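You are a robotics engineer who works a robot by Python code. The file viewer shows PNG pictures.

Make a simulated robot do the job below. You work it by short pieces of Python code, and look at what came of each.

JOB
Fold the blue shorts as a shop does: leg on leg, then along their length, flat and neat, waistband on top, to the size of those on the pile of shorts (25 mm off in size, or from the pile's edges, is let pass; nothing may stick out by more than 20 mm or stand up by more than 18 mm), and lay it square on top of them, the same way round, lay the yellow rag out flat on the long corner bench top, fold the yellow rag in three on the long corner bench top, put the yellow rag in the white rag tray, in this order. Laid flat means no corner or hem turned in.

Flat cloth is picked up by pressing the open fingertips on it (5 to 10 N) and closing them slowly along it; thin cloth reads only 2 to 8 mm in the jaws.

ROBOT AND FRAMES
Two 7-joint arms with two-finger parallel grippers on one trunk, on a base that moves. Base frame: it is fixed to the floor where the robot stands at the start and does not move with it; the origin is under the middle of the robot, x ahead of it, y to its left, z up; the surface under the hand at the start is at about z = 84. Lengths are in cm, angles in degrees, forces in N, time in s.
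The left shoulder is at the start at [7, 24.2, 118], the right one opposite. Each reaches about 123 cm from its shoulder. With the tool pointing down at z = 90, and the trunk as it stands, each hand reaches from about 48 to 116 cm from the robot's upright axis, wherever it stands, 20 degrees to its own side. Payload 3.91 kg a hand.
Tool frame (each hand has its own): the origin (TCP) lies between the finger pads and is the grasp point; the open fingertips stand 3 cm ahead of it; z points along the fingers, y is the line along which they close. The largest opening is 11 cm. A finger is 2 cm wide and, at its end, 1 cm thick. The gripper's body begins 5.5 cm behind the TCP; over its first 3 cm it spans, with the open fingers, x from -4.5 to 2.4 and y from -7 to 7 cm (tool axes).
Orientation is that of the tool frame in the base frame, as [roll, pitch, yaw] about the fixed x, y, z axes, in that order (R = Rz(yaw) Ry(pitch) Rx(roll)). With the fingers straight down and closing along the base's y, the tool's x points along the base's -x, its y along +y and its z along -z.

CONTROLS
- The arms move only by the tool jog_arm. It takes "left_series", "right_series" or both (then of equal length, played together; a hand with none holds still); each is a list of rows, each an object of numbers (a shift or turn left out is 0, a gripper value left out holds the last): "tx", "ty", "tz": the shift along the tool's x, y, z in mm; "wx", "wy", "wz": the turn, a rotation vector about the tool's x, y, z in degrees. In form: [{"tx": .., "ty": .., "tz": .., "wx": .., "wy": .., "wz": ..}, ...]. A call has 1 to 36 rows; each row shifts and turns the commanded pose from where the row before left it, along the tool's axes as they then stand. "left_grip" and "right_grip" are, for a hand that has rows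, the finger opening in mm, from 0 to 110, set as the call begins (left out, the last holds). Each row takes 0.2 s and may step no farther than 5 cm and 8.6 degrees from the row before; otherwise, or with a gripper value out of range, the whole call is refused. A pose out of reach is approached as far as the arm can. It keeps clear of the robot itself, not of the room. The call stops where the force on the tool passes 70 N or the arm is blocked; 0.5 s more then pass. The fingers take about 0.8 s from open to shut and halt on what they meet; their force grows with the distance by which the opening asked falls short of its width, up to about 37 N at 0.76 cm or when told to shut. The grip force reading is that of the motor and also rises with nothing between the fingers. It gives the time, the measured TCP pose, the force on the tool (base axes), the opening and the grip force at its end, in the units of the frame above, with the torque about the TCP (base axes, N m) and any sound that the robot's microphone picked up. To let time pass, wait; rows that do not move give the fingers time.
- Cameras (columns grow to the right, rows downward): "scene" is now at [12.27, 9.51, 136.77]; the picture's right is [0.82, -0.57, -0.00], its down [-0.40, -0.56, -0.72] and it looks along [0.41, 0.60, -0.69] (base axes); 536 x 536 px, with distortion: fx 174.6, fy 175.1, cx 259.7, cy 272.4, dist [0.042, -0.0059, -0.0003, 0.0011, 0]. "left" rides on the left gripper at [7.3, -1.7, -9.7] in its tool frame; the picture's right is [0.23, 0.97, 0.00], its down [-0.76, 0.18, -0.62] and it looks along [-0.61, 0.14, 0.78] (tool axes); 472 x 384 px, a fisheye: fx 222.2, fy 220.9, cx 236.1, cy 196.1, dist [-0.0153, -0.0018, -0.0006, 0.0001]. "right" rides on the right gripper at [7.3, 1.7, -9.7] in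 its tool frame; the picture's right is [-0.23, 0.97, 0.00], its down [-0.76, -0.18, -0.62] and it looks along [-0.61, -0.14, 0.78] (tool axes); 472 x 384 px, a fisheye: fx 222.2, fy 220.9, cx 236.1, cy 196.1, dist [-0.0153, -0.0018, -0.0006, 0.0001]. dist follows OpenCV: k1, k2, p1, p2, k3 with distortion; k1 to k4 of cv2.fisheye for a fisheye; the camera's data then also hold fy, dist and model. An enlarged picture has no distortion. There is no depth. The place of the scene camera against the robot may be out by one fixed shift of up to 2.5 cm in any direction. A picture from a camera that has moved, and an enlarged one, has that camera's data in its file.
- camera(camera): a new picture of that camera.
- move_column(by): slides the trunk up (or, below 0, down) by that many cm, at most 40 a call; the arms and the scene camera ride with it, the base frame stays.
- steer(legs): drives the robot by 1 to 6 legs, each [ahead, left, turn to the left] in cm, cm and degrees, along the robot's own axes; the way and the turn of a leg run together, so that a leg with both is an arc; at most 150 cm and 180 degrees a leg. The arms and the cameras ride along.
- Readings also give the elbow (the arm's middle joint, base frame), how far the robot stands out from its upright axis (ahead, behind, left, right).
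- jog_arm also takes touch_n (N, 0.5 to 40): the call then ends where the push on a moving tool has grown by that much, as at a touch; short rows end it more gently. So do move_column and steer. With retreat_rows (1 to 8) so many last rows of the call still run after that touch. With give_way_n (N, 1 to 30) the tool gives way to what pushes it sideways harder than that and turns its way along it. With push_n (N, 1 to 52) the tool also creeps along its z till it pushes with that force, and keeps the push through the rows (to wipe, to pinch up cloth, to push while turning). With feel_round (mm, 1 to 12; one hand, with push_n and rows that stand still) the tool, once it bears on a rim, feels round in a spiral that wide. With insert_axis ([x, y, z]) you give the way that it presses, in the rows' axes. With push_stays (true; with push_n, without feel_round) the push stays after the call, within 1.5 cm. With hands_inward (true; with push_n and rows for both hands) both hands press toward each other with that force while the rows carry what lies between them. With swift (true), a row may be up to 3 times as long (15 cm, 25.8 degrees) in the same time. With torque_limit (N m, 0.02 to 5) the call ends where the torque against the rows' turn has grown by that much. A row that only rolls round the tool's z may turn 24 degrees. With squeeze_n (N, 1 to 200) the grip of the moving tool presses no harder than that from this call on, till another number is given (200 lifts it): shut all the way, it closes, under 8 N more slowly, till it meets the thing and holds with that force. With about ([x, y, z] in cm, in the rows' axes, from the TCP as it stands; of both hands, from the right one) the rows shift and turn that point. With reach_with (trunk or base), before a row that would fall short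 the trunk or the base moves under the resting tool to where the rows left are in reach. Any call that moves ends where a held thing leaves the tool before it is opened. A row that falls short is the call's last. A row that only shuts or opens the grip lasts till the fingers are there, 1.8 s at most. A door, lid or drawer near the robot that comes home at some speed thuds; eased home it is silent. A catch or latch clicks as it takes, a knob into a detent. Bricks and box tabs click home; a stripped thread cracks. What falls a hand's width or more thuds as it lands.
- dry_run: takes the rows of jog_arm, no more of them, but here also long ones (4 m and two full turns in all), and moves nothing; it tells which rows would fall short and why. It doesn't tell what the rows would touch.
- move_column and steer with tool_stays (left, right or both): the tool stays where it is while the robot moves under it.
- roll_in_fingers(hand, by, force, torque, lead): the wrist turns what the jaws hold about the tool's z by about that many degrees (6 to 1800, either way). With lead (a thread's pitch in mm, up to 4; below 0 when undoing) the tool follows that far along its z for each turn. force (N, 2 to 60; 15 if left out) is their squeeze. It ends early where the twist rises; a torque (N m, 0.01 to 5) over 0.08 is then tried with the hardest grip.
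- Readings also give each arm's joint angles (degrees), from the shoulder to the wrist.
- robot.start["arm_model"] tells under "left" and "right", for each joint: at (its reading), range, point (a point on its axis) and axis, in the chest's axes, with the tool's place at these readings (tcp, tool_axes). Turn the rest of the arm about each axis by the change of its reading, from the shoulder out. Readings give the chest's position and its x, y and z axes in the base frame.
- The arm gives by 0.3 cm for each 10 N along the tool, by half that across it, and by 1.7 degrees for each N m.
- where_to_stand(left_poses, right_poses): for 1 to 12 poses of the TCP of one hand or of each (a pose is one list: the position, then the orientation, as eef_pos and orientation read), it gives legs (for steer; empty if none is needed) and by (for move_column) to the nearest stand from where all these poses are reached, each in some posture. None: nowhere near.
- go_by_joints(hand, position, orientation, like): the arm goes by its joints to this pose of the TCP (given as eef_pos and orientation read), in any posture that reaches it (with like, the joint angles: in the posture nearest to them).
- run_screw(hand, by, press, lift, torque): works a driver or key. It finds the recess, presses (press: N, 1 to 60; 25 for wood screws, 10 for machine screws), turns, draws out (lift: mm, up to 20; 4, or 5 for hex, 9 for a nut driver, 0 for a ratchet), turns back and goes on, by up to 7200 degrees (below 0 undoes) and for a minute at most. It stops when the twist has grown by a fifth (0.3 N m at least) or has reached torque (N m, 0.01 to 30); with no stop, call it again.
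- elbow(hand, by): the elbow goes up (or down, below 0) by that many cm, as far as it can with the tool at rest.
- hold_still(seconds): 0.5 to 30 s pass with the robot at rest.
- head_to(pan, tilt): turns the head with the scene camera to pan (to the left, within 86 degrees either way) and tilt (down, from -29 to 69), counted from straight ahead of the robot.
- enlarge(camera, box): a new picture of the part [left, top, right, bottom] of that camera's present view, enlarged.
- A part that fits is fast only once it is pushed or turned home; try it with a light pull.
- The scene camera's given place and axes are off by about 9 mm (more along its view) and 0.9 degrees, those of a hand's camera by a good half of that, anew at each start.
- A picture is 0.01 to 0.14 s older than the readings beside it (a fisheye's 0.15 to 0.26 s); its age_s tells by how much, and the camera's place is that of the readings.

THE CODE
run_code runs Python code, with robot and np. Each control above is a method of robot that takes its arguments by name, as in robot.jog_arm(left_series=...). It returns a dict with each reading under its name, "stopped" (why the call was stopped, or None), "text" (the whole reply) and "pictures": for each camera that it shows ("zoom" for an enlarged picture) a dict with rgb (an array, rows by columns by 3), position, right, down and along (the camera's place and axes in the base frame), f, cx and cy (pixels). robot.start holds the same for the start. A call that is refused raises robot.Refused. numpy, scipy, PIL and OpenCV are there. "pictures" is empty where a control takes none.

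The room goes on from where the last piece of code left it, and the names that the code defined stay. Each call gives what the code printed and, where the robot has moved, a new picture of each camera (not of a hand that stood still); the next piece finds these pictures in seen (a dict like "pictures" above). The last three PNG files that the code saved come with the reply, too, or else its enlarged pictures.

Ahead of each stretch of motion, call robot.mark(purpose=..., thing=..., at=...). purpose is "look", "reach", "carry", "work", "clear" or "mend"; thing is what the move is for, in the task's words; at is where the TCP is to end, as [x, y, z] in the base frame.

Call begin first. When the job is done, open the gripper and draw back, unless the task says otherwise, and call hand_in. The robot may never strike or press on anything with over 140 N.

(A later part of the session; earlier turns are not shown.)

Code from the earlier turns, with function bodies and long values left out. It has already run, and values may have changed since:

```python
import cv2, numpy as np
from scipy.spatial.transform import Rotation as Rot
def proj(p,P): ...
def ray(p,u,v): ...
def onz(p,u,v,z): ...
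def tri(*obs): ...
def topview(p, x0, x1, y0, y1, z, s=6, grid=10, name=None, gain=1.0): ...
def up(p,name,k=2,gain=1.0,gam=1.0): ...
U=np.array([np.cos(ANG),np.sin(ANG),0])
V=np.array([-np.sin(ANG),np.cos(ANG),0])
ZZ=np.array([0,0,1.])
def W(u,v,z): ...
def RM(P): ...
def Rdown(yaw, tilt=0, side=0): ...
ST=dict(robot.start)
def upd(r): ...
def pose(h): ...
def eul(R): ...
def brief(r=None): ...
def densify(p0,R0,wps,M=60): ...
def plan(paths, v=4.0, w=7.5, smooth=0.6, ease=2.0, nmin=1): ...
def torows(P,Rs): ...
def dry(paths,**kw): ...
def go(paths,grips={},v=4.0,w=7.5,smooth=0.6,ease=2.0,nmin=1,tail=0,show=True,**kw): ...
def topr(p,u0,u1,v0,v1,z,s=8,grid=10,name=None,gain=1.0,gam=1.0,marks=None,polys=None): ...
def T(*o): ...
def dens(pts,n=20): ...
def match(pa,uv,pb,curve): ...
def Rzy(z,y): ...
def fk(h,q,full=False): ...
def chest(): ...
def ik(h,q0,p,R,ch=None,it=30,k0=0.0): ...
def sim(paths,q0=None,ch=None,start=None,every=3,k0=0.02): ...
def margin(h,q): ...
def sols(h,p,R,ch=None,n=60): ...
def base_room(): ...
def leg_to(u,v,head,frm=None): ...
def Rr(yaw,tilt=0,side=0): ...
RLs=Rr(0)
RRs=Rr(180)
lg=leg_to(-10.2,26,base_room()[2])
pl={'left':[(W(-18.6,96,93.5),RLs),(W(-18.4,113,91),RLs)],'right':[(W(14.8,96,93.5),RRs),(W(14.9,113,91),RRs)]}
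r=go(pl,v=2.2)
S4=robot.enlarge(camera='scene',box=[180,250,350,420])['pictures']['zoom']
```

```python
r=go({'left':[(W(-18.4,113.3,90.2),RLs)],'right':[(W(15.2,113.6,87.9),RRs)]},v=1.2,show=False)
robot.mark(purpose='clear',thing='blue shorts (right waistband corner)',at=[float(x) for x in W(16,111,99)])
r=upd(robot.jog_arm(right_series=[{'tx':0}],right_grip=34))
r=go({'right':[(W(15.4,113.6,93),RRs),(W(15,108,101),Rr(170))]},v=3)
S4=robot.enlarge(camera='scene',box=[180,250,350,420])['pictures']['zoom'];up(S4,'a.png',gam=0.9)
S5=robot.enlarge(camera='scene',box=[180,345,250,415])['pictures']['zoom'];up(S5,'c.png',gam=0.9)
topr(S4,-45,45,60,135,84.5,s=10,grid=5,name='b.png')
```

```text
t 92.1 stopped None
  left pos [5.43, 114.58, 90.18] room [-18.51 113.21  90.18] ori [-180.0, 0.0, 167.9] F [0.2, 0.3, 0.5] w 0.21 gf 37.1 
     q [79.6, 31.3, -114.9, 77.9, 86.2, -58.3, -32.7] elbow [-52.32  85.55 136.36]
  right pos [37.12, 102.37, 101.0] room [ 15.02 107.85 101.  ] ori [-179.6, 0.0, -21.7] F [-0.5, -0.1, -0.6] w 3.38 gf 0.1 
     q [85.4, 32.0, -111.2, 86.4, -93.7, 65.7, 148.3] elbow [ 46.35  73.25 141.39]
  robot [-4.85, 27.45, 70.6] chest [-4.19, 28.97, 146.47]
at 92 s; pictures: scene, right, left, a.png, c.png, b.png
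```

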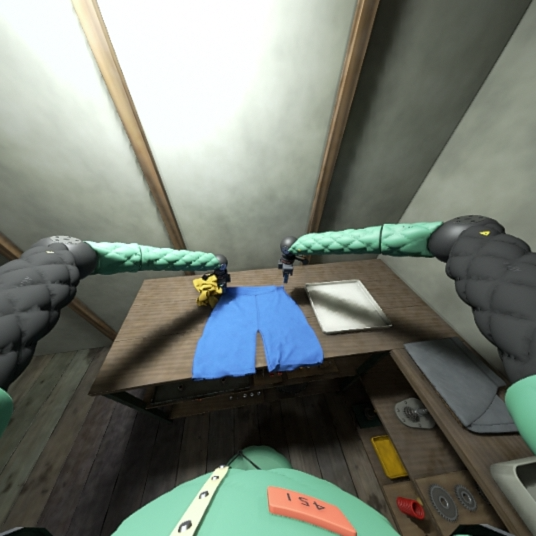

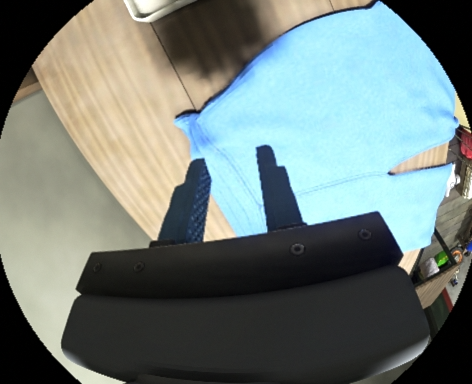

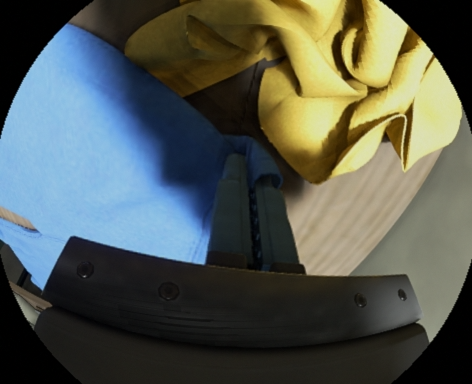

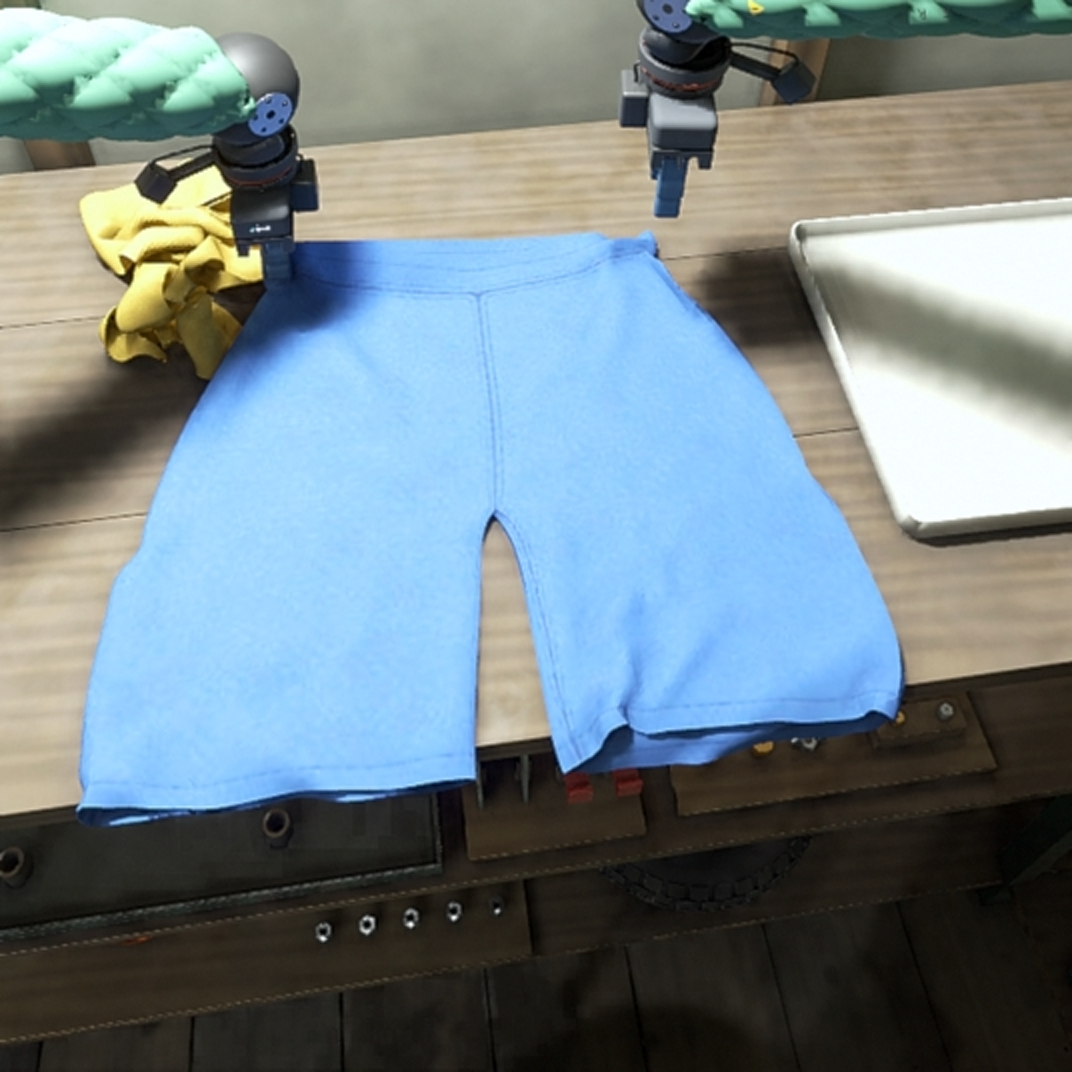

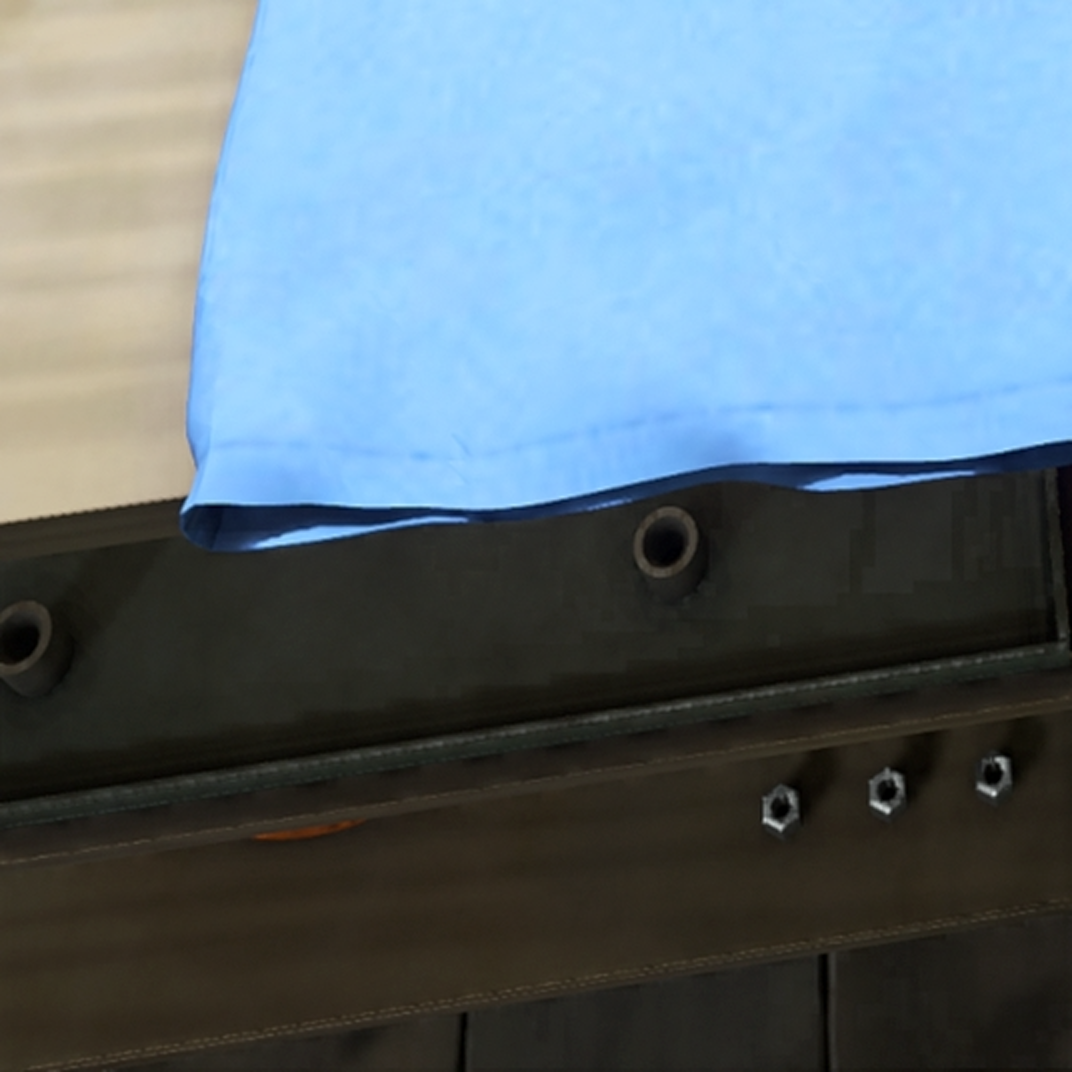

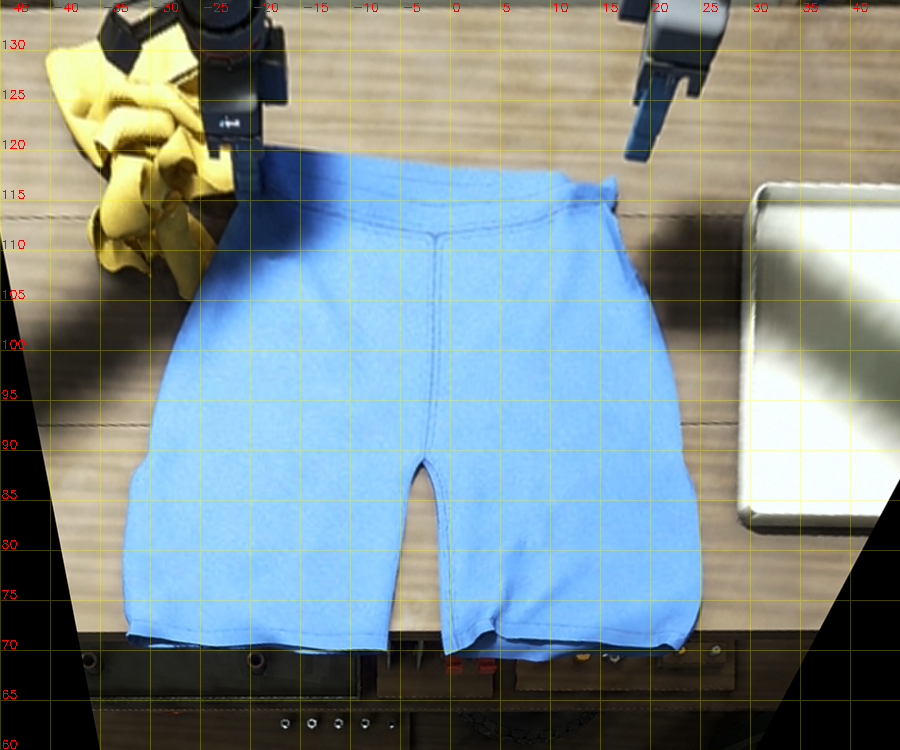

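```python
FLAT_R=seen['right'];FLAT_S=S4
R7=robot.enlarge(camera='right',box=[160,70,270,180])['pictures']['zoom'];up(R7,'a.png',gam=1.3)
S7=robot.enlarge(camera='scene',box=[260,272,305,317])['pictures']['zoom'];up(S7,'c.png',gam=1.3)
topr(seen['right'],-20,40,62,125,84.5,s=14,grid=5,name='b.png',gam=1.4)
```

```text
at 92 s; pictures: a.png, c.png, b.png
```

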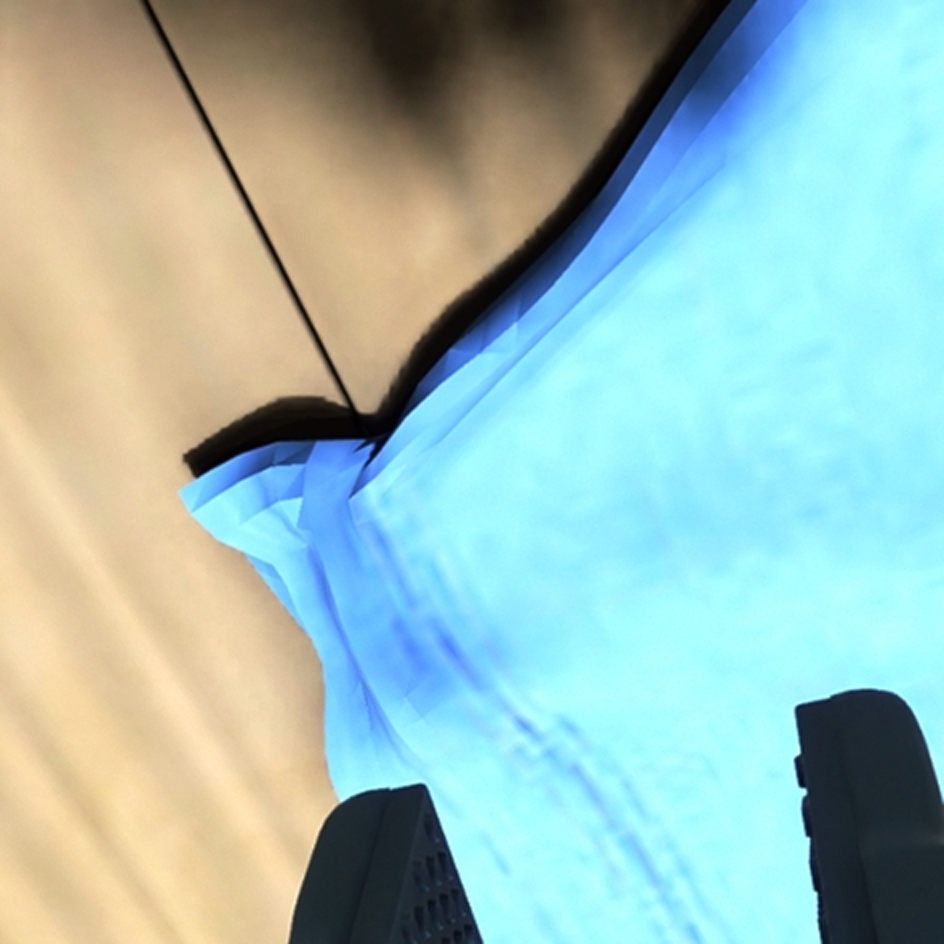

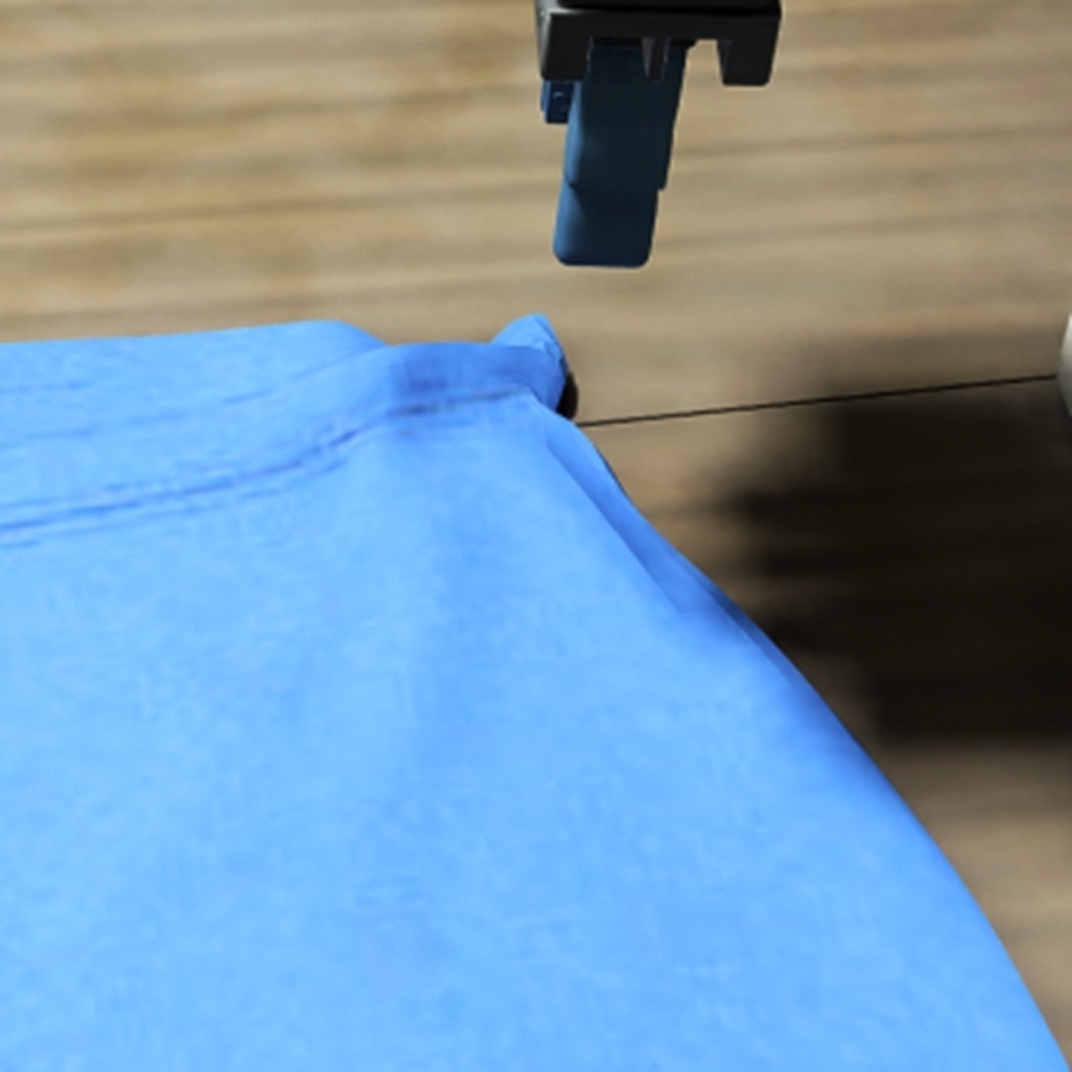

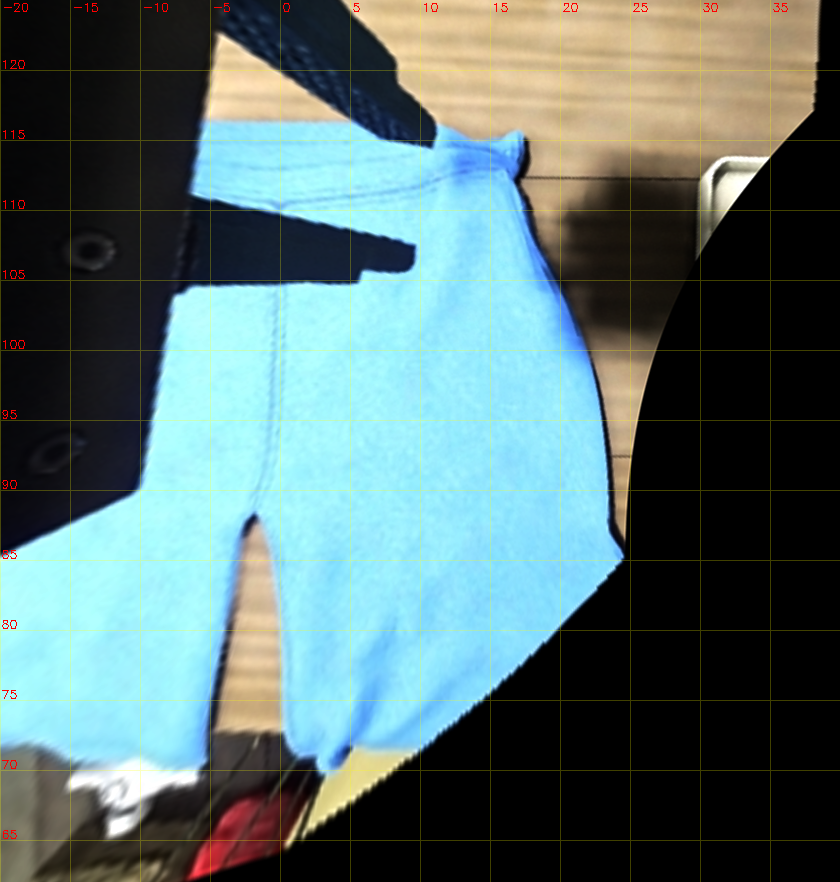

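```python
print('tip',T((R7,181/2,491/2),(S7,540/2,315/2)))
print('seam end',T((R7,352/2,495/2),(S7,530/2,392/2)))
print('crotch',T((FLAT_R,389,174),(FLAT_S,494/2,512/2)))
print('hem corner',T((FLAT_R,452,165),(FLAT_S,475/2,778/2)))
print('plank line',RM(onz(R7,355/2,410/2,84)),RM(onz(R7,143/2,0,84)),RM(onz(S7,590/2,425/2,84)))
topr(R7,8,22,106,120,84.5,s=50,grid=1,name='a.png',gam=1.4)
topr(S7,8,22,106,120,84.5,s=50,grid=1,name='b.png',gam=1.4)
print(RM(R7['position']),RM(S7['position']))
```

```text
tip (array([ 16.72, 115.96,  85.1 ]), [0.77, 0.77])
seam end (array([ 15.72, 113.19,  85.42]), [0.66, 0.66])
crotch (array([-2.37, 88.36, 84.91]), [0.49, 0.49])
hem corner (array([-6.28, 69.95, 84.37]), [0.08, 0.08])
plank line [ 17.09 112.41  84.  ] [ 23.15 112.42  84.  ] [ 17.04 113.73  84.  ]
[ 22.06 104.82 110.6 ] [ -7.87  43.73 165.48]
at 92 s; pictures: a.png, b.png
```

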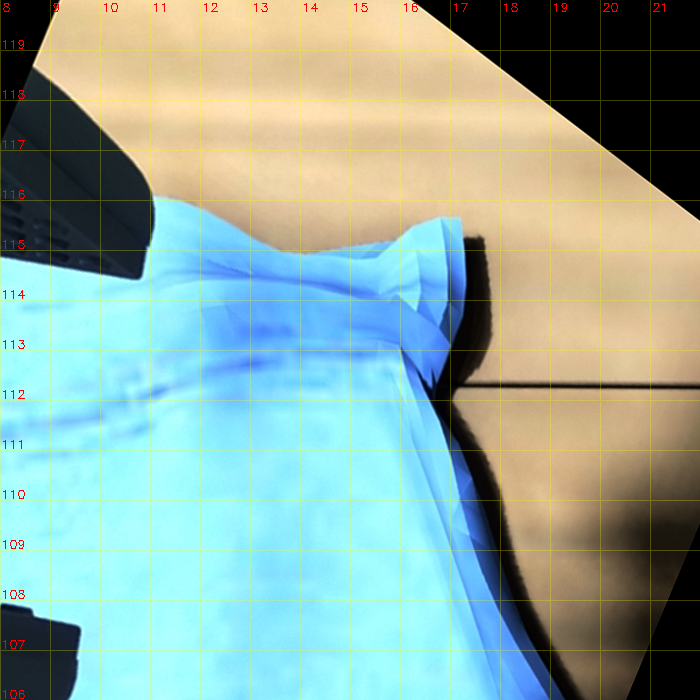

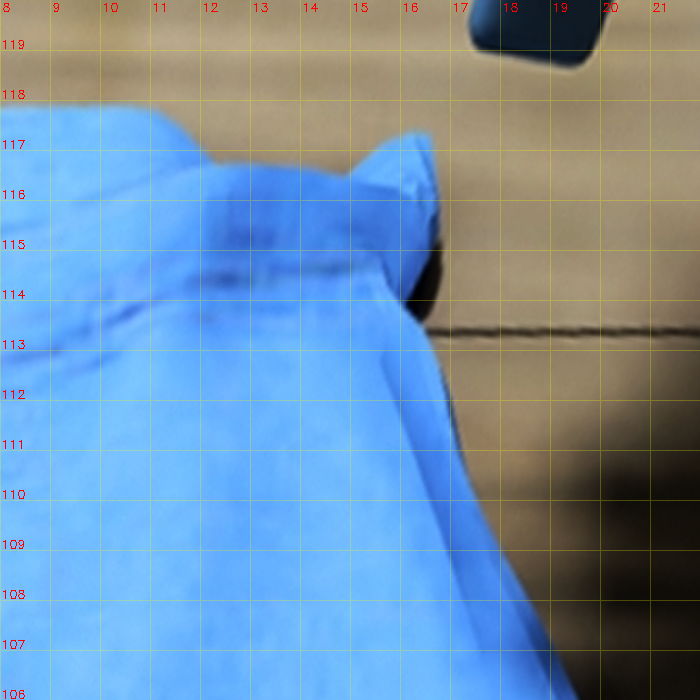

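```python
robot.mark(purpose='mend',thing='blue shorts (smooth the pleat in the right waistband corner)',at=[float(x) for x in W(17.8,117.6,87.4)])
Rq=Rr(175)
r=go({'right':[(W(16.3,115.0,93),Rq),(W(16.5,115.5,89.3),Rq)]},grips={'right':0},v=3,show=False)
r=go({'right':[(W(16.5,115.5,86.8),Rq)]},v=0.45,ease=0,touch_n=3)
R7=robot.enlarge(camera='right',box=[160,70,310,220])['pictures']['zoom'];up(R7,'a.png',gam=1.0)
```

```text
t 95.8 stopped stopped in row 6 (right hand): the force on the tool changed by as much as was asked; the commanded pose now lies on the row's line, as far along as the tool got
  left pos [5.41, 114.6, 90.15] room [-18.53 113.22  90.15] ori [180.0, 0.0, 168.0] F [-0.4, -1.1, 0.4] w 0.21 gf 36.9 
     q [79.7, 31.3, -114.9, 78.1, 86.2, -58.3, -32.6] elbow [-52.2   85.77 136.24]
  right pos [40.08, 109.73, 87.29] room [ 16.39 115.67  87.29] ori [179.7, -0.1, -17.1] F [1.0, -0.6, 2.4] w 0.0 gf 28.4 
     q [75.0, 21.9, -110.4, 61.1, -90.5, 60.4, 129.7] elbow [ 37.78  76.41 131.88]
  robot [-4.85, 27.45, 70.6] chest [-4.14, 28.95, 146.39]
at 96 s; pictures: scene, right, a.png
```

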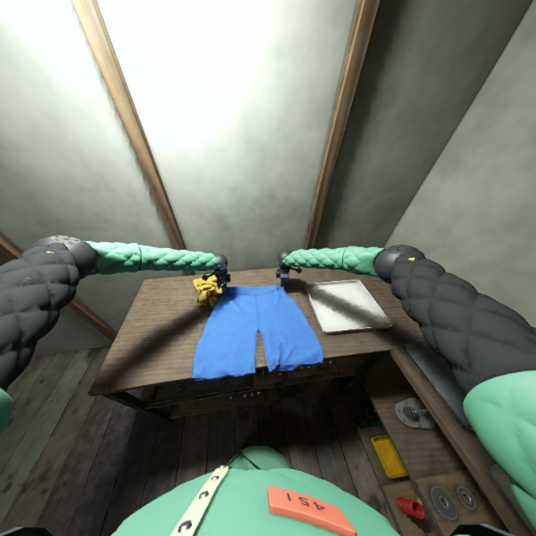

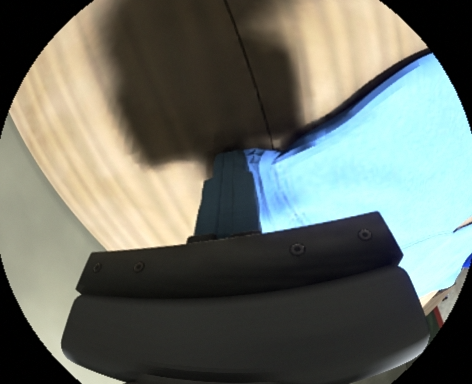

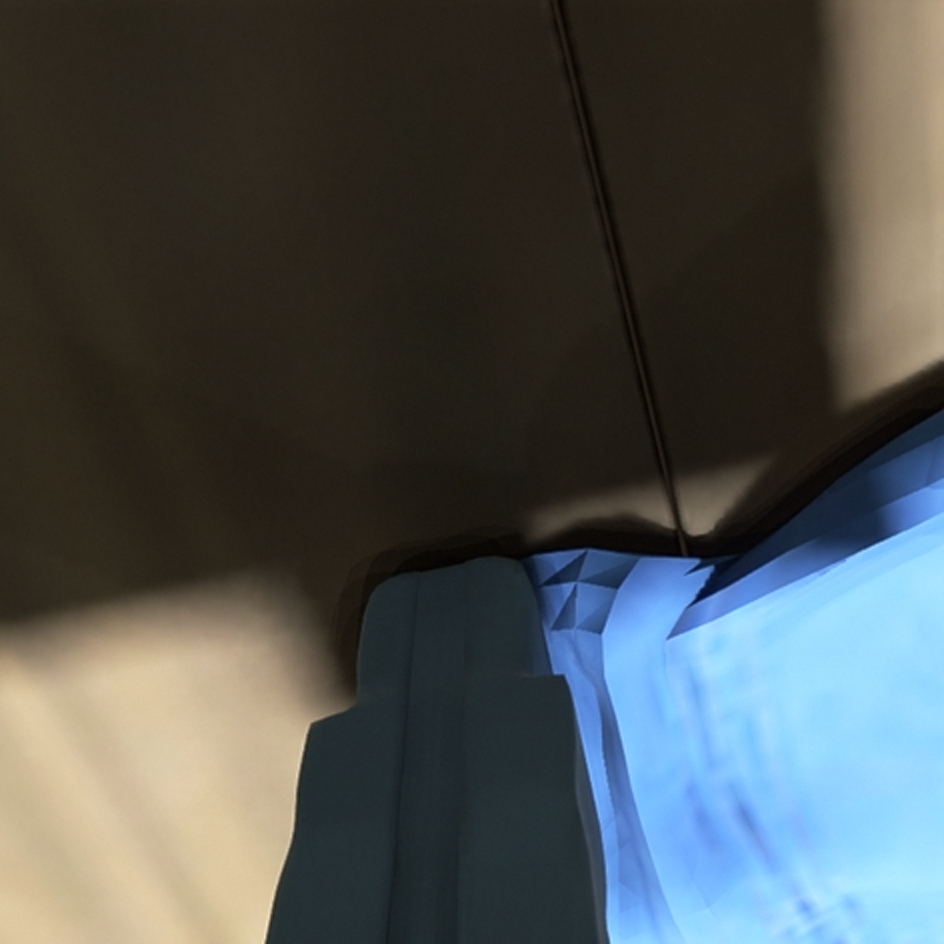

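```python
p,R=pose('right')
r=go({'right':[(p+W(1.4,2.0,0),R)]},v=0.4,ease=1,push_n=4)
R7=robot.enlarge(camera='right',box=[170,70,350,250])['pictures']['zoom'];up(R7,'a.png',gam=1.0)
```

```text
t 97.7 stopped None
  left pos [5.4, 114.58, 90.17] room [-18.54 113.2   90.17] ori [180.0, 0.0, 168.0] F [0.2, -0.3, -0.1] w 0.21 gf 37.0 
     q [79.7, 31.3, -114.9, 78.1, 86.2, -58.3, -32.6] elbow [-52.2   85.77 136.24]
  right pos [41.81, 111.48, 87.31] room [ 17.72 117.74  87.31] ori [179.8, 0.2, -17.1] F [-1.7, -0.4, 2.6] w 0.0 gf 29.2 
     q [74.3, 20.5, -109.3, 56.1, -89.1, 60.7, 125.5] elbow [ 36.84  76.71 131.48]
  robot [-4.85, 27.45, 70.6] chest [-4.17, 28.93, 146.39]
at 98 s; pictures: scene, right, a.png
```

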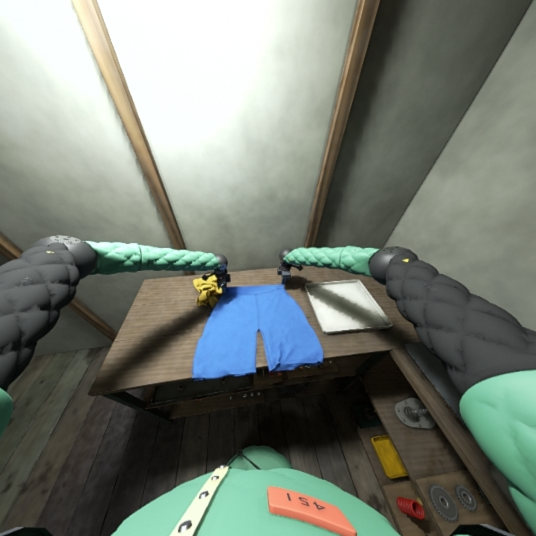

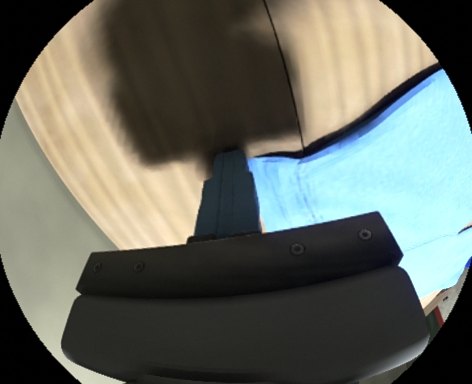

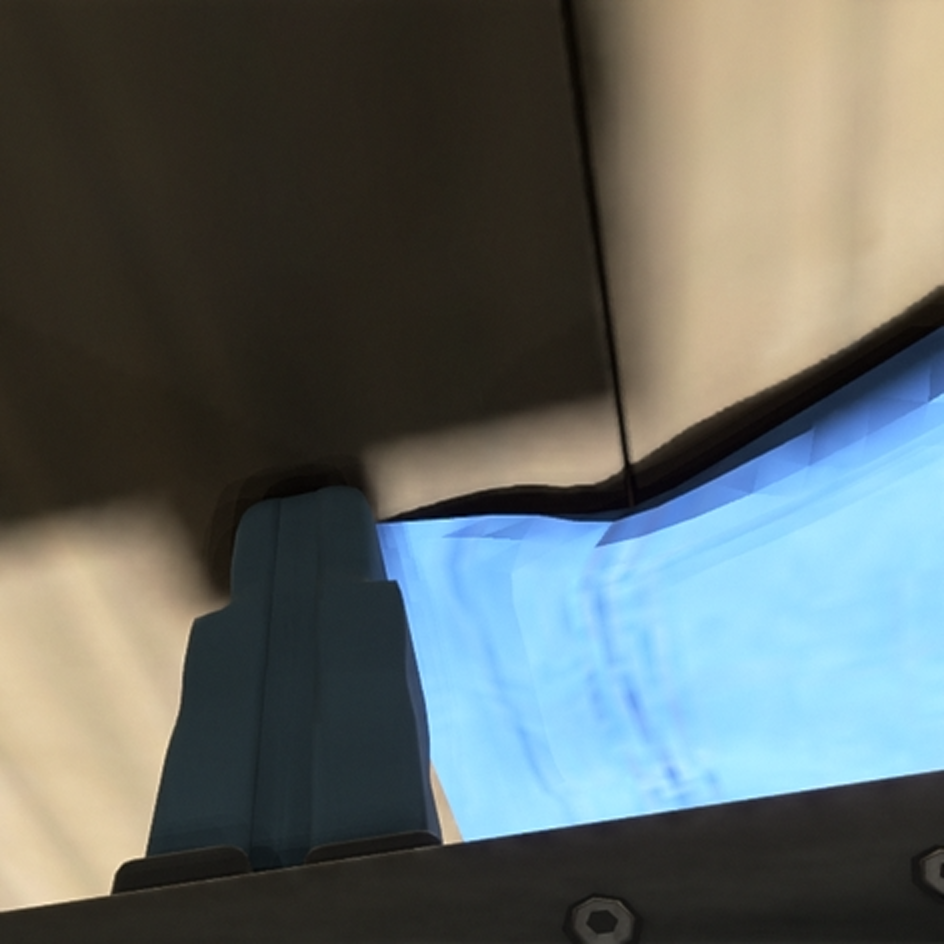

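```python
def tip2tcp(tip,R): return np.asarray(tip,float)-3*R[:,2]
def roll(R,a): return R@Rot.from_euler('z',a,degrees=True).as_matrix()
RH=Rr(0,0,50)   # heading +u, fingers lean to the hand's left = toward +v
print('fingers',RM(RH[:,2]),'x',RM(RH[:,0]),'y',RM(RH[:,1]))
tipH=W(-29.6,71.7,84.6)
preH=tip2tcp(tipH,RH)-RH[:,2]*7
app=[(W(17,116,95),Rr(185)),(W(5,95,103),Rr(255)),(W(-15,73,101),Rr(325,0,25)),(preH,RH)]
q=sim({'right':app+[(tip2tcp(tipH,RH),RH)]})
dry({'right':app+[(tip2tcp(tipH,RH),RH)]})
def foldpaths(tipH,tipB,endH,endB,N=12,hH=21,hB=14,yawB=170,last=1.0):
    L=[];Rr_=[]
    for i in range(1,N+1):
        s=i/N*last;a=np.pi*s;f=(1-np.cos(a))/2
        Rh=roll(RH,180*s);th=tipH+(endH-tipH)*f+ZZ*hH*np.sin(a)
        tl=25*np.sin(a)**0.7 if s<1 else 0
        Rb=Rot.from_rotvec(-U*np.radians(tl)).as_matrix()@Rr(yawB*s);tb=tipB+(endB-tipB)*f+ZZ*hB*np.sin(a)
        L.append((tip2tcp(tb,Rb),Rb));Rr_.append((tip2tcp(th,Rh),Rh))
    return {'left':L,'right':Rr_}
pL,RL=pose('left');tipB=pL+3*RL[:,2]
fp=foldpaths(tipH,tipB,W(23.5,71.3,86),W(16.6,113.6,86),N=6)
print(RM(fp['left'][2][1][:,2]))
_=sim(fp,q0={'right':q['right'],'left':ST['left_joint angles']},start={'right':(tip2tcp(tipH,RH),RH),'left':pose('left')})
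```

```text
fingers [ 0.    0.77 -0.64] x [-1. -0.  0.] y [-0.    0.64  0.77]
right 0.0 err 0.0 [  73.   19. -109.   54.  -89.   62.  124.] elbow [ 36.  78. 130.] wrist [ 18. 118. 106.]
right 1.0 err 0.0 [  77.   25. -105.   65.  -93.   67.  121.] elbow [ 41.  77. 134.] wrist [ 17. 116. 114.]
right 2.0 err 0.0 [  82.   33. -106.  104. -103.   72.   82.] elbow [ 47.  73. 138.] wrist [  5.  95. 122.]
right 3.0 err 0.0 [  83.    5. -120.  121. -125.   91.   63.] elbow [ 23.  83. 138.] wrist [-20.  66. 118.]
right 4.0 err 0.0 [  73.  -20. -136.  111. -154.  101.   54.] elbow [  1.  80. 129.] wrist [-30.  49. 103.]
right 5.0 err 0.0 [  71.  -17. -138.  104. -158.   95.   51.] elbow [  3.  80. 127.] wrist [-30.  55.  99.]
31 rows: every row is in reach
[-0.   -0.42 -0.91]
left 0.0 err 0.0 [  79.   31. -114.   76.   86.  -59.  -34.] elbow [-52.  86. 135.] wrist [-19. 113. 109.]
left 1.0 err 0.0 [  79.   28. -106.   70.  100.  -76.  -15.] elbow [-49.  87. 136.] wrist [-16. 119. 115.]
left 2.0 err 0.0 [  80.   22. -103.   64.  106.  -85.   13.] elbow [-43.  89. 136.] wrist [-10. 122. 119.]
left 3.0 err 0.0 [  80.   14. -102.   56.  109.  -89.   42.] elbow [-35.  90. 136.] wrist [ -1. 123. 121.]
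left 4.0 err 0.0 [  78.    4. -102.   46.  107.  -87.   71.] elbow [-27.  89. 134.] wrist [  8. 122. 119.]
left 5.0 err 0.0 [  74.   -3. -101.   39.   99.  -81.  100.] elbow [-20.  87. 131.] wrist [ 14. 119. 114.]
left 6.0 err 0.0 [  70.   -3. -101.   44.   82.  -68.  137.] elbow [-20.  86. 127.] wrist [ 17. 114. 108.]
right 0.0 err 0.0 [  71.  -17. -138.  104. -158.   95.   51.] elbow [  3.  80. 127.] wrist [-30.  55.  99.]
right 1.0 err 0.0 [  81.  -14. -133.  117. -153.   99.   82.] elbow [  6.  83. 136.] wrist [-26.  55. 109.]
right 2.0 err 0.0 [  92.   -8. -134.  132. -150.   99.  117.] elbow [ 12.  84. 146.] wrist [-16.  55. 117.]
right 3.0 err 1.5 [  95.    8. -140.  142. -162.   99.  144.] elbow [ 27.  83. 148.] wrist [ -3.  56. 120.]
right 3.125 err 2.1 [  97.    8. -143.  142. -162.   97.  150.] elbow [ 27.  83. 150.] wrist [ -2.  56. 119.]
right 3.25 err 2.8 [  98.    8. -145.  142. -162.   96.  156.] elbow [ 27.  83. 151.] wrist [ -1.  57. 119.]
right 3.375 err 3.6 [  98.   10. -145.  142. -162.   96.  159.] elbow [ 30.  82. 151.] wrist [  0.  57. 119.]
right 3.5 err 4.4 [  98.   13. -145.  142. -162.   95.  161.] elbow [ 32.  82. 150.] wrist [  1.  58. 119.]
right 3.625 err 5.4 [  97.   16. -145.  142. -162.   95.  163.] elbow [ 35.  81. 150.] wrist [  3.  58. 119.]
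right 3.75 err 6.4 [  97.   20. -145.  142. -162.   94.  164.] elbow [ 38.  79. 149.] wrist [  4.  59. 119.]
right 3.875 err 7.5 [  96.   24. -145.  142. -162.   93.  165.] elbow [ 41.  78. 148.] wrist [  6.  59. 118.]
right 4.0 err 8.8 [  95.   28. -145.  142. -162.   91.  166.] elbow [ 45.  76. 147.] wrist [  8.  59. 118.]
right 4.125 err 9.9 [  94.   31. -145.  142. -162.   90.  167.] elbow [ 47.  74. 146.] wrist [  9.  59. 117.]
right 4.25 err 11.1 [  92.   35. -145.  142. -162.   89.  168.] elbow [ 50.  72. 145.] wrist [ 11.  58. 117.]
right 4.375 err 12.6 [  91.   38. -145.  142. -162.   88.  170.] elbow [ 52.  70. 144.] wrist [ 12.  58. 116.]
right 4.5 err 14.5 [  89.   42. -145.  142. -162.   86.  170.] elbow [ 55.  67. 142.] wrist [ 14.  57. 115.]
right 4.625 err 16.7 [  87.   46. -145.  142. -162.   84.  170.] elbow [ 57.  64. 141.] wrist [ 16.  56. 114.]
right 4.75 err 18.9 [  85.   50. -145.  142. -162.   82.  170.] elbow [ 59.  61. 140.] wrist [ 17.  55. 113.]
right 4.875 err 19.9 [  80.   54. -140.  142. -162.   80.  170.] elbow [ 62.  57. 138.] wrist [ 18.  54. 113.]
right 5.0 err 20.6 [  71.   61. -129.  142. -162.   76.  166.] elbow [ 64.  50. 134.] wrist [ 19.  54. 113.]
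right 5.125 err 20.5 [  35.   67.  -90.  141. -162.   70.  152.] elbow [ 65.  38. 126.] wrist [ 20.  54. 112.]
right 5.25 err 9.7 [ -30.   -5.    6.  137. -162.   59.   58.] elbow [ 8.  7. 98.] wrist [ 21.  55. 108.]
right 6.0 err 0.0 [ -28.  -13.   15.  128. -158.   53.   55.] elbow [ 1. 10. 98.] wrist [ 24.  54. 100.]
at 98 s; pictures: scene
```

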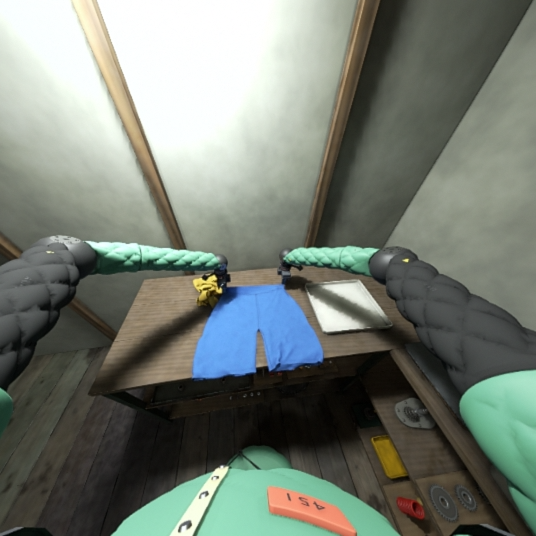

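```python
def Rhem(s,t0=50,tm=34,t1=45):
    tl=t0+(t1-t0)*s-( (t0+t1)/2-tm)*np.sin(np.pi*s)
    return roll(Rr(0,0,tl),180*s)
def foldpaths(tipH,tipB,endH,endB,N=12,hH=20,hB=13.5,yawB=170,last=1.0):
    L=[];Rr_=[]
    for i in range(1,N+1):
        s=i/N*last;a=np.pi*s;f=(1-np.cos(a))/2
        Rh=Rhem(s);th=tipH+(endH-tipH)*f+ZZ*hH*np.sin(a)
        tl=22*abs(np.sin(a))**0.7
        Rb=Rot.from_rotvec(-U*np.radians(tl)).as_matrix()@Rr(yawB*s);tb=tipB+(endB-tipB)*f+ZZ*hB*np.sin(a)
        L.append((tip2tcp(tb,Rb),Rb));Rr_.append((tip2tcp(th,Rh),Rh))
    return {'left':L,'right':Rr_}
fp=foldpaths(tipH,tipB,W(23.5,71.3,86),W(16.6,113.6,86),N=6)
midH=W(-22,68,104);RmH=Rr(-10,0,35)
qh,e=ik('right',[80,-5,-130,115,30,-90,-125],midH,RmH,it=60,k0=0.02);print(qh.round(0),e)
q=sim({'right':[(preH,RH),(tip2tcp(tipH,RH),RH)]+fp['right']},q0={'right':qh},start={'right':(midH,RmH)})
qa,e=ik('right',ST['right_joint angles'],W(14,108,104),Rr(180),it=40);c,C=chest()
for t in np.linspace(0,1,11):
    P,R,pts,_=fk('right',qa+(qh-qa)*t,True);print(RM(C@P+c).round(0),RM((C@R)[:,2]).round(2),'wrist',RM(C@pts[5]+c).round(0),'elbow',RM(C@pts[3]+c).round(0))
```

```text
[  88.   -8. -124.  125.   46.  -93. -124.] 0.0004945226757898191
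right 0.0 err 0.0 [  88.   -8. -124.  125.   46.  -94. -124.] elbow [ 12.  84. 142.] wrist [-24.  57. 120.]
right 1.0 err 0.0 [  67.  -13. -132.  111.   18. -105. -135.] elbow [  6.  79. 123.] wrist [-30.  49. 103.]
right 2.0 err 0.0 [  62.   -8. -129.  104.   11.  -99. -143.] elbow [ 11.  77. 119.] wrist [-30.  55.  99.]
right 3.0 err 0.0 [  63.    1. -116.  117.   16. -103. -123.] elbow [ 19.  77. 120.] wrist [-26.  57. 111.]
right 4.0 err 0.0 [  70.   11. -112.  131.   25. -102.  -94.] elbow [ 29.  79. 126.] wrist [-16.  58. 120.]
right 5.0 err 0.0 [  73.   30. -112.  142.   24.  -96.  -71.] elbow [ 45.  73. 130.] wrist [ -3.  59. 124.]
right 5.25 err 1.4 [  70.   35. -111.  142.   21.  -94.  -67.] elbow [ 49.  69. 129.] wrist [  0.  60. 122.]
right 5.375 err 2.0 [  69.   38. -110.  142.   20.  -93.  -66.] elbow [ 51.  67. 129.] wrist [  2.  60. 122.]
right 5.5 err 2.5 [  67.   41. -109.  142.   18.  -92.  -64.] elbow [ 53.  65. 128.] wrist [  4.  61. 121.]
right 5.625 err 2.9 [  65.   44. -107.  142.   17.  -91.  -63.] elbow [ 55.  62. 128.] wrist [  5.  61. 121.]
right 5.75 err 3.2 [  63.   47. -106.  142.   16.  -89.  -62.] elbow [ 57.  60. 128.] wrist [  7.  61. 120.]
right 5.875 err 3.4 [  61.   50. -104.  142.   15.  -87.  -60.] elbow [ 58.  57. 127.] wrist [  9.  61. 120.]
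right 6.0 err 3.6 [  60.   53. -103.  142.   14.  -85.  -59.] elbow [ 60.  55. 127.] wrist [ 11.  61. 119.]
right 6.125 err 3.1 [  57.   55. -101.  142.   12.  -83.  -56.] elbow [ 61.  53. 127.] wrist [ 12.  60. 118.]
right 6.25 err 2.4 [  55.   57. -100.  142.   10.  -81.  -54.] elbow [ 62.  50. 127.] wrist [ 13.  60. 118.]
right 6.375 err 1.7 [ 52.  59. -98. 142.   8. -79. -51.] elbow [ 62.  48. 127.] wrist [ 14.  59. 117.]
right 6.5 err 0.9 [ 50.  61. -97. 142.   7. -77. -49.] elbow [ 63.  47. 127.] wrist [ 15.  59. 117.]
right 7.0 err 0.0 [ 43.  66. -94. 139.   1. -69. -35.] elbow [ 65.  41. 128.] wrist [ 20.  57. 113.]
right 8.0 err 0.0 [ 29.  66. -88. 128. -17. -58.   1.] elbow [ 64.  36. 124.] wrist [ 24.  56. 102.]
[ 14. 108. 104.] [-0. -0. -1.] wrist [ 14. 108. 123.] elbow [ 46.  75. 142.]
[  0. 104. 104.] [-0.34 -0.02 -0.94] wrist [  7. 105. 122.] elbow [ 43.  77. 142.]
[-12. 100. 106.] [-0.62 -0.04 -0.79] wrist [  0. 101. 121.] elbow [ 40.  78. 142.]
[-21.  96. 109.] [-0.8  -0.01 -0.6 ] wrist [ -6.  97. 121.] elbow [ 37.  80. 142.]
[-28.  93. 112.] [-0.89  0.08 -0.45] wrist [-11.  92. 120.] elbow [ 33.  81. 142.]
[-32.  90. 113.] [-0.9   0.22 -0.38] wrist [-15.  86. 120.] elbow [ 30.  82. 142.]
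[-34.  87. 112.] [-0.83  0.36 -0.41] wrist [-18.  80. 119.] elbow [ 26.  83. 142.]
[-34.  84. 109.] [-0.7   0.48 -0.53] wrist [-21.  75. 119.] elbow [ 23.  84. 142.]
[-32.  79. 106.] [-0.49  0.55 -0.68] wrist [-23.  69. 119.] elbow [ 19.  84. 142.]
[-28.  74. 104.] [-0.21  0.57 -0.8 ] wrist [-24.  63. 119.] elbow [ 15.  84. 142.]
[-22.  68. 104.] [ 0.1   0.56 -0.82] wrist [-24.  57. 120.] elbow [ 12.  84. 142.]
at 98 s; pictures: none, as the robot has not moved
```

```python
def Rhem(s):
    tl=np.interp(s,[0,0.2,0.5,0.72,0.88,1],[50,40,25,23,36,45])
    return roll(Rr(0,0,tl),180*s)
def foldpaths(tipH,tipB,endH,endB,N=12,hH=20,hB=13.5,yawB=170,last=1.0):
    L=[];Rr_=[]
    for i in range(1,N+1):
        s=i/N*last;a=np.pi*s;f=(1-np.cos(a))/2
        Rh=Rhem(s);th=tipH+(endH-tipH)*f+ZZ*hH*np.sin(a)+V*1.5*np.sin(a)
        tl=20*abs(np.sin(a))**0.7
        Rb=Rot.from_rotvec(-U*np.radians(tl)).as_matrix()@Rr(yawB*s);tb=tipB+(endB-tipB)*f+ZZ*hB*np.sin(a)-V*0.7*np.sin(a)
        L.append((tip2tcp(tb,Rb),Rb));Rr_.append((tip2tcp(th,Rh),Rh))
    return {'left':L,'right':Rr_}
fp=foldpaths(tipH,tipB,W(23.5,71.3,86),W(16.6,113.6,86),N=6)
midH=W(-10,76,102);RmH=Rr(-15,0,25)
qh,e=ik('right',[75,5,-115,115,35,-90,-125],midH,RmH,it=60,k0=0.02);print(qh.round(0),e)
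q=sim({'right':[(preH,RH),(tip2tcp(tipH,RH),RH)]+fp['right']},q0={'right':qh},start={'right':(midH,RmH)})
qa,e=ik('right',ST['right_joint angles'],W(16,113,97),Rr(178),it=40)
for t in np.linspace(0,1,9):
    P,R,pts,_=fk('right',qa+(qh-qa)*t,True);print(RM(C@P+c).round(0),RM((C@R)[:,2]).round(2),'wrist',RM(C@pts[5]+c).round(0),'elbow',RM(C@pts[3]+c).round(0))
```

```text
[  85.   14. -121.  126.   45.  -84. -139.] 9.744297036642786e-05
right 0.0 err 0.0 [  85.   14. -121.  126.   45.  -84. -139.] elbow [ 32.  81. 139.] wrist [-12.  68. 119.]
right 1.0 err 0.0 [  65.  -12. -130.  111.   16. -106. -137.] elbow [  7.  78. 122.] wrist [-30.  49. 103.]
right 2.0 err 0.0 [  61.   -8. -128.  104.   10.  -99. -143.] elbow [ 11.  77. 119.] wrist [-30.  55.  99.]
right 3.0 err 0.0 [  63.    1. -115.  117.   16. -102. -124.] elbow [ 19.  77. 120.] wrist [-26.  58. 111.]
right 4.0 err 0.0 [  69.   13. -109.  130.   28. -100.  -97.] elbow [ 30.  78. 126.] wrist [-16.  61. 121.]
right 5.0 err 0.0 [  72.   32. -105.  139.   36.  -92.  -77.] elbow [ 46.  72. 130.] wrist [ -3.  64. 125.]
right 6.0 err 0.0 [  64.   52. -100.  142.   32.  -83.  -62.] elbow [ 59.  57. 130.] wrist [ 10.  64. 123.]
right 7.0 err 0.0 [ 49.  65. -96. 138.  12. -69. -38.] elbow [ 65.  43. 129.] wrist [ 20.  60. 115.]
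right 8.0 err 0.0 [ 31.  66. -90. 128. -17. -58.   2.] elbow [ 64.  37. 124.] wrist [ 24.  56. 102.]
[ 16. 113.  97.] [-0. -0. -1.] wrist [ 16. 113. 116.] elbow [ 43.  76. 137.]
[  2. 110.  98.] [-0.41  0.03 -0.91] wrist [ 10. 109. 116.] elbow [ 41.  77. 138.]
[ -9. 106. 102.] [-0.7   0.08 -0.71] wrist [  4. 104. 115.] elbow [ 40.  78. 138.]
[-17. 103. 106.] [-0.84  0.2  -0.51] wrist [ -1.  99. 115.] elbow [ 39.  79. 138.]
[-21. 100. 108.] [-0.83  0.37 -0.41] wrist [ -5.  93. 116.] elbow [ 37.  79. 138.]
[-22.  97. 107.] [-0.72  0.53 -0.45] wrist [ -8.  87. 116.] elbow [ 36.  80. 138.]
[-20.  92. 105.] [-0.51  0.6  -0.61] wrist [-10.  81. 117.] elbow [ 35.  80. 139.]
[-16.  85. 103.] [-0.23  0.55 -0.8 ] wrist [-12.  75. 118.] elbow [ 33.  81. 139.]
[-10.  76. 102.] [ 0.11  0.41 -0.91] wrist [-12.  68. 119.] elbow [ 32.  81. 139.]
at 98 s; pictures: none, as the robot has not moved
```

```python
robot.mark(purpose='reach',thing='blue shorts (left hem corner)',at=[float(x) for x in tip2tcp(tipH,RH)])
p,R=pose('right')
r=go({'right':[(p+[0,0,6],R),(W(16,99,100),Rr(182))]},grips={'right':50},v=4,show=False)
FLAT_R2=robot.camera(camera='right')['pictures']['right']
midH=W(-8,74,101)
qh,e=ik('right',qh,midH,RmH,it=60,k0=0.02);qa=np.array(ST['right_joint angles']);c,C=chest()
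for t in np.linspace(0,1,7):
    P,R,pts,_=fk('right',qa+(qh-qa)*t,True);print(RM(C@P+c).round(0),RM((C@R)[:,2]).round(2),'wrist',RM(C@pts[5]+c).round(0))
r=upd(robot.go_by_joints(hand='right',position=[float(x) for x in midH],orientation=eul(RmH),like=[float(x) for x in qh]));brief(r)
FLAT_R3=robot.camera(camera='right')['pictures']['right']
r=go({'right':[(preH,RH)]},v=4)
topr(FLAT_R2,-20,40,62,125,84.5,s=12,grid=5,name='b.png',gam=1.4)
R8=robot.enlarge(camera='right',box=[150,60,350,260])['pictures']['zoom'];up(R8,'a.png',gam=1.0)
```

```text
[ 16.  98. 101.] [-0.01  0.01 -1.  ] wrist [ 16.  98. 120.]
[ -0.  93. 102.] [-0.53 -0.07 -0.84] wrist [ 10.  94. 118.]
[-12.  89. 107.] [-0.84  0.01 -0.55] wrist [  4.  89. 118.]
[-18.  89. 110.] [-0.89  0.26 -0.38] wrist [ -1.  84. 117.]
[-19.  88. 108.] [-0.72  0.5  -0.48] wrist [ -5.  78. 117.]
[-15.  83. 103.] [-0.37  0.56 -0.74] wrist [ -8.  72. 118.]
[ -8.  74. 101.] [ 0.11  0.41 -0.91] wrist [-10.  66. 118.]
t 108.7 stopped None
  left pos [5.43, 114.62, 90.27] room [-18.52 113.24  90.27] ori [180.0, 0.0, 168.0] F [0.3, 0.9, 0.7] w 0.21 gf 36.7 
     q [79.5, 31.2, -114.9, 77.8, 86.2, -58.3, -32.7] elbow [-52.01  85.66 136.21]
  right pos [7.66, 73.97, 101.04] room [ -7.89  73.95 101.04] ori [154.9, 0.0, 152.9] F [0.8, 0.4, -0.9] w 5.04 gf 0.0 
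     q [83.5, 16.1, -122.6, 129.3, 41.7, -85.2, -137.1] elbow [ 33.12  80.02 138.73]
  robot [-4.85, 27.45, 70.6] chest [-4.32, 28.9, 146.51]
t 111.0 stopped None
  left pos [5.46, 114.63, 90.28] room [-18.49 113.26  90.28] ori [179.9, 0.0, 168.0] F [0.2, -0.5, 0.0] w 0.21 gf 36.7 
     q [79.6, 31.0, -114.9, 77.7, 86.3, -58.5, -32.6] elbow [-51.82  85.86 136.27]
  right pos [-15.51, 68.83, 91.04] room [-29.48  64.1   91.04] ori [130.3, 0.0, 168.3] F [0.1, 0.0, -0.8] w 5.04 gf 0.1 
     q [65.2, -11.9, -130.6, 112.2, 15.8, -105.9, -136.7] elbow [  6.88  77.7  122.33]
  robot [-4.85, 27.45, 70.6] chest [-4.64, 28.8, 146.38]
at 111 s; pictures: scene, right, b.png, a.png
```

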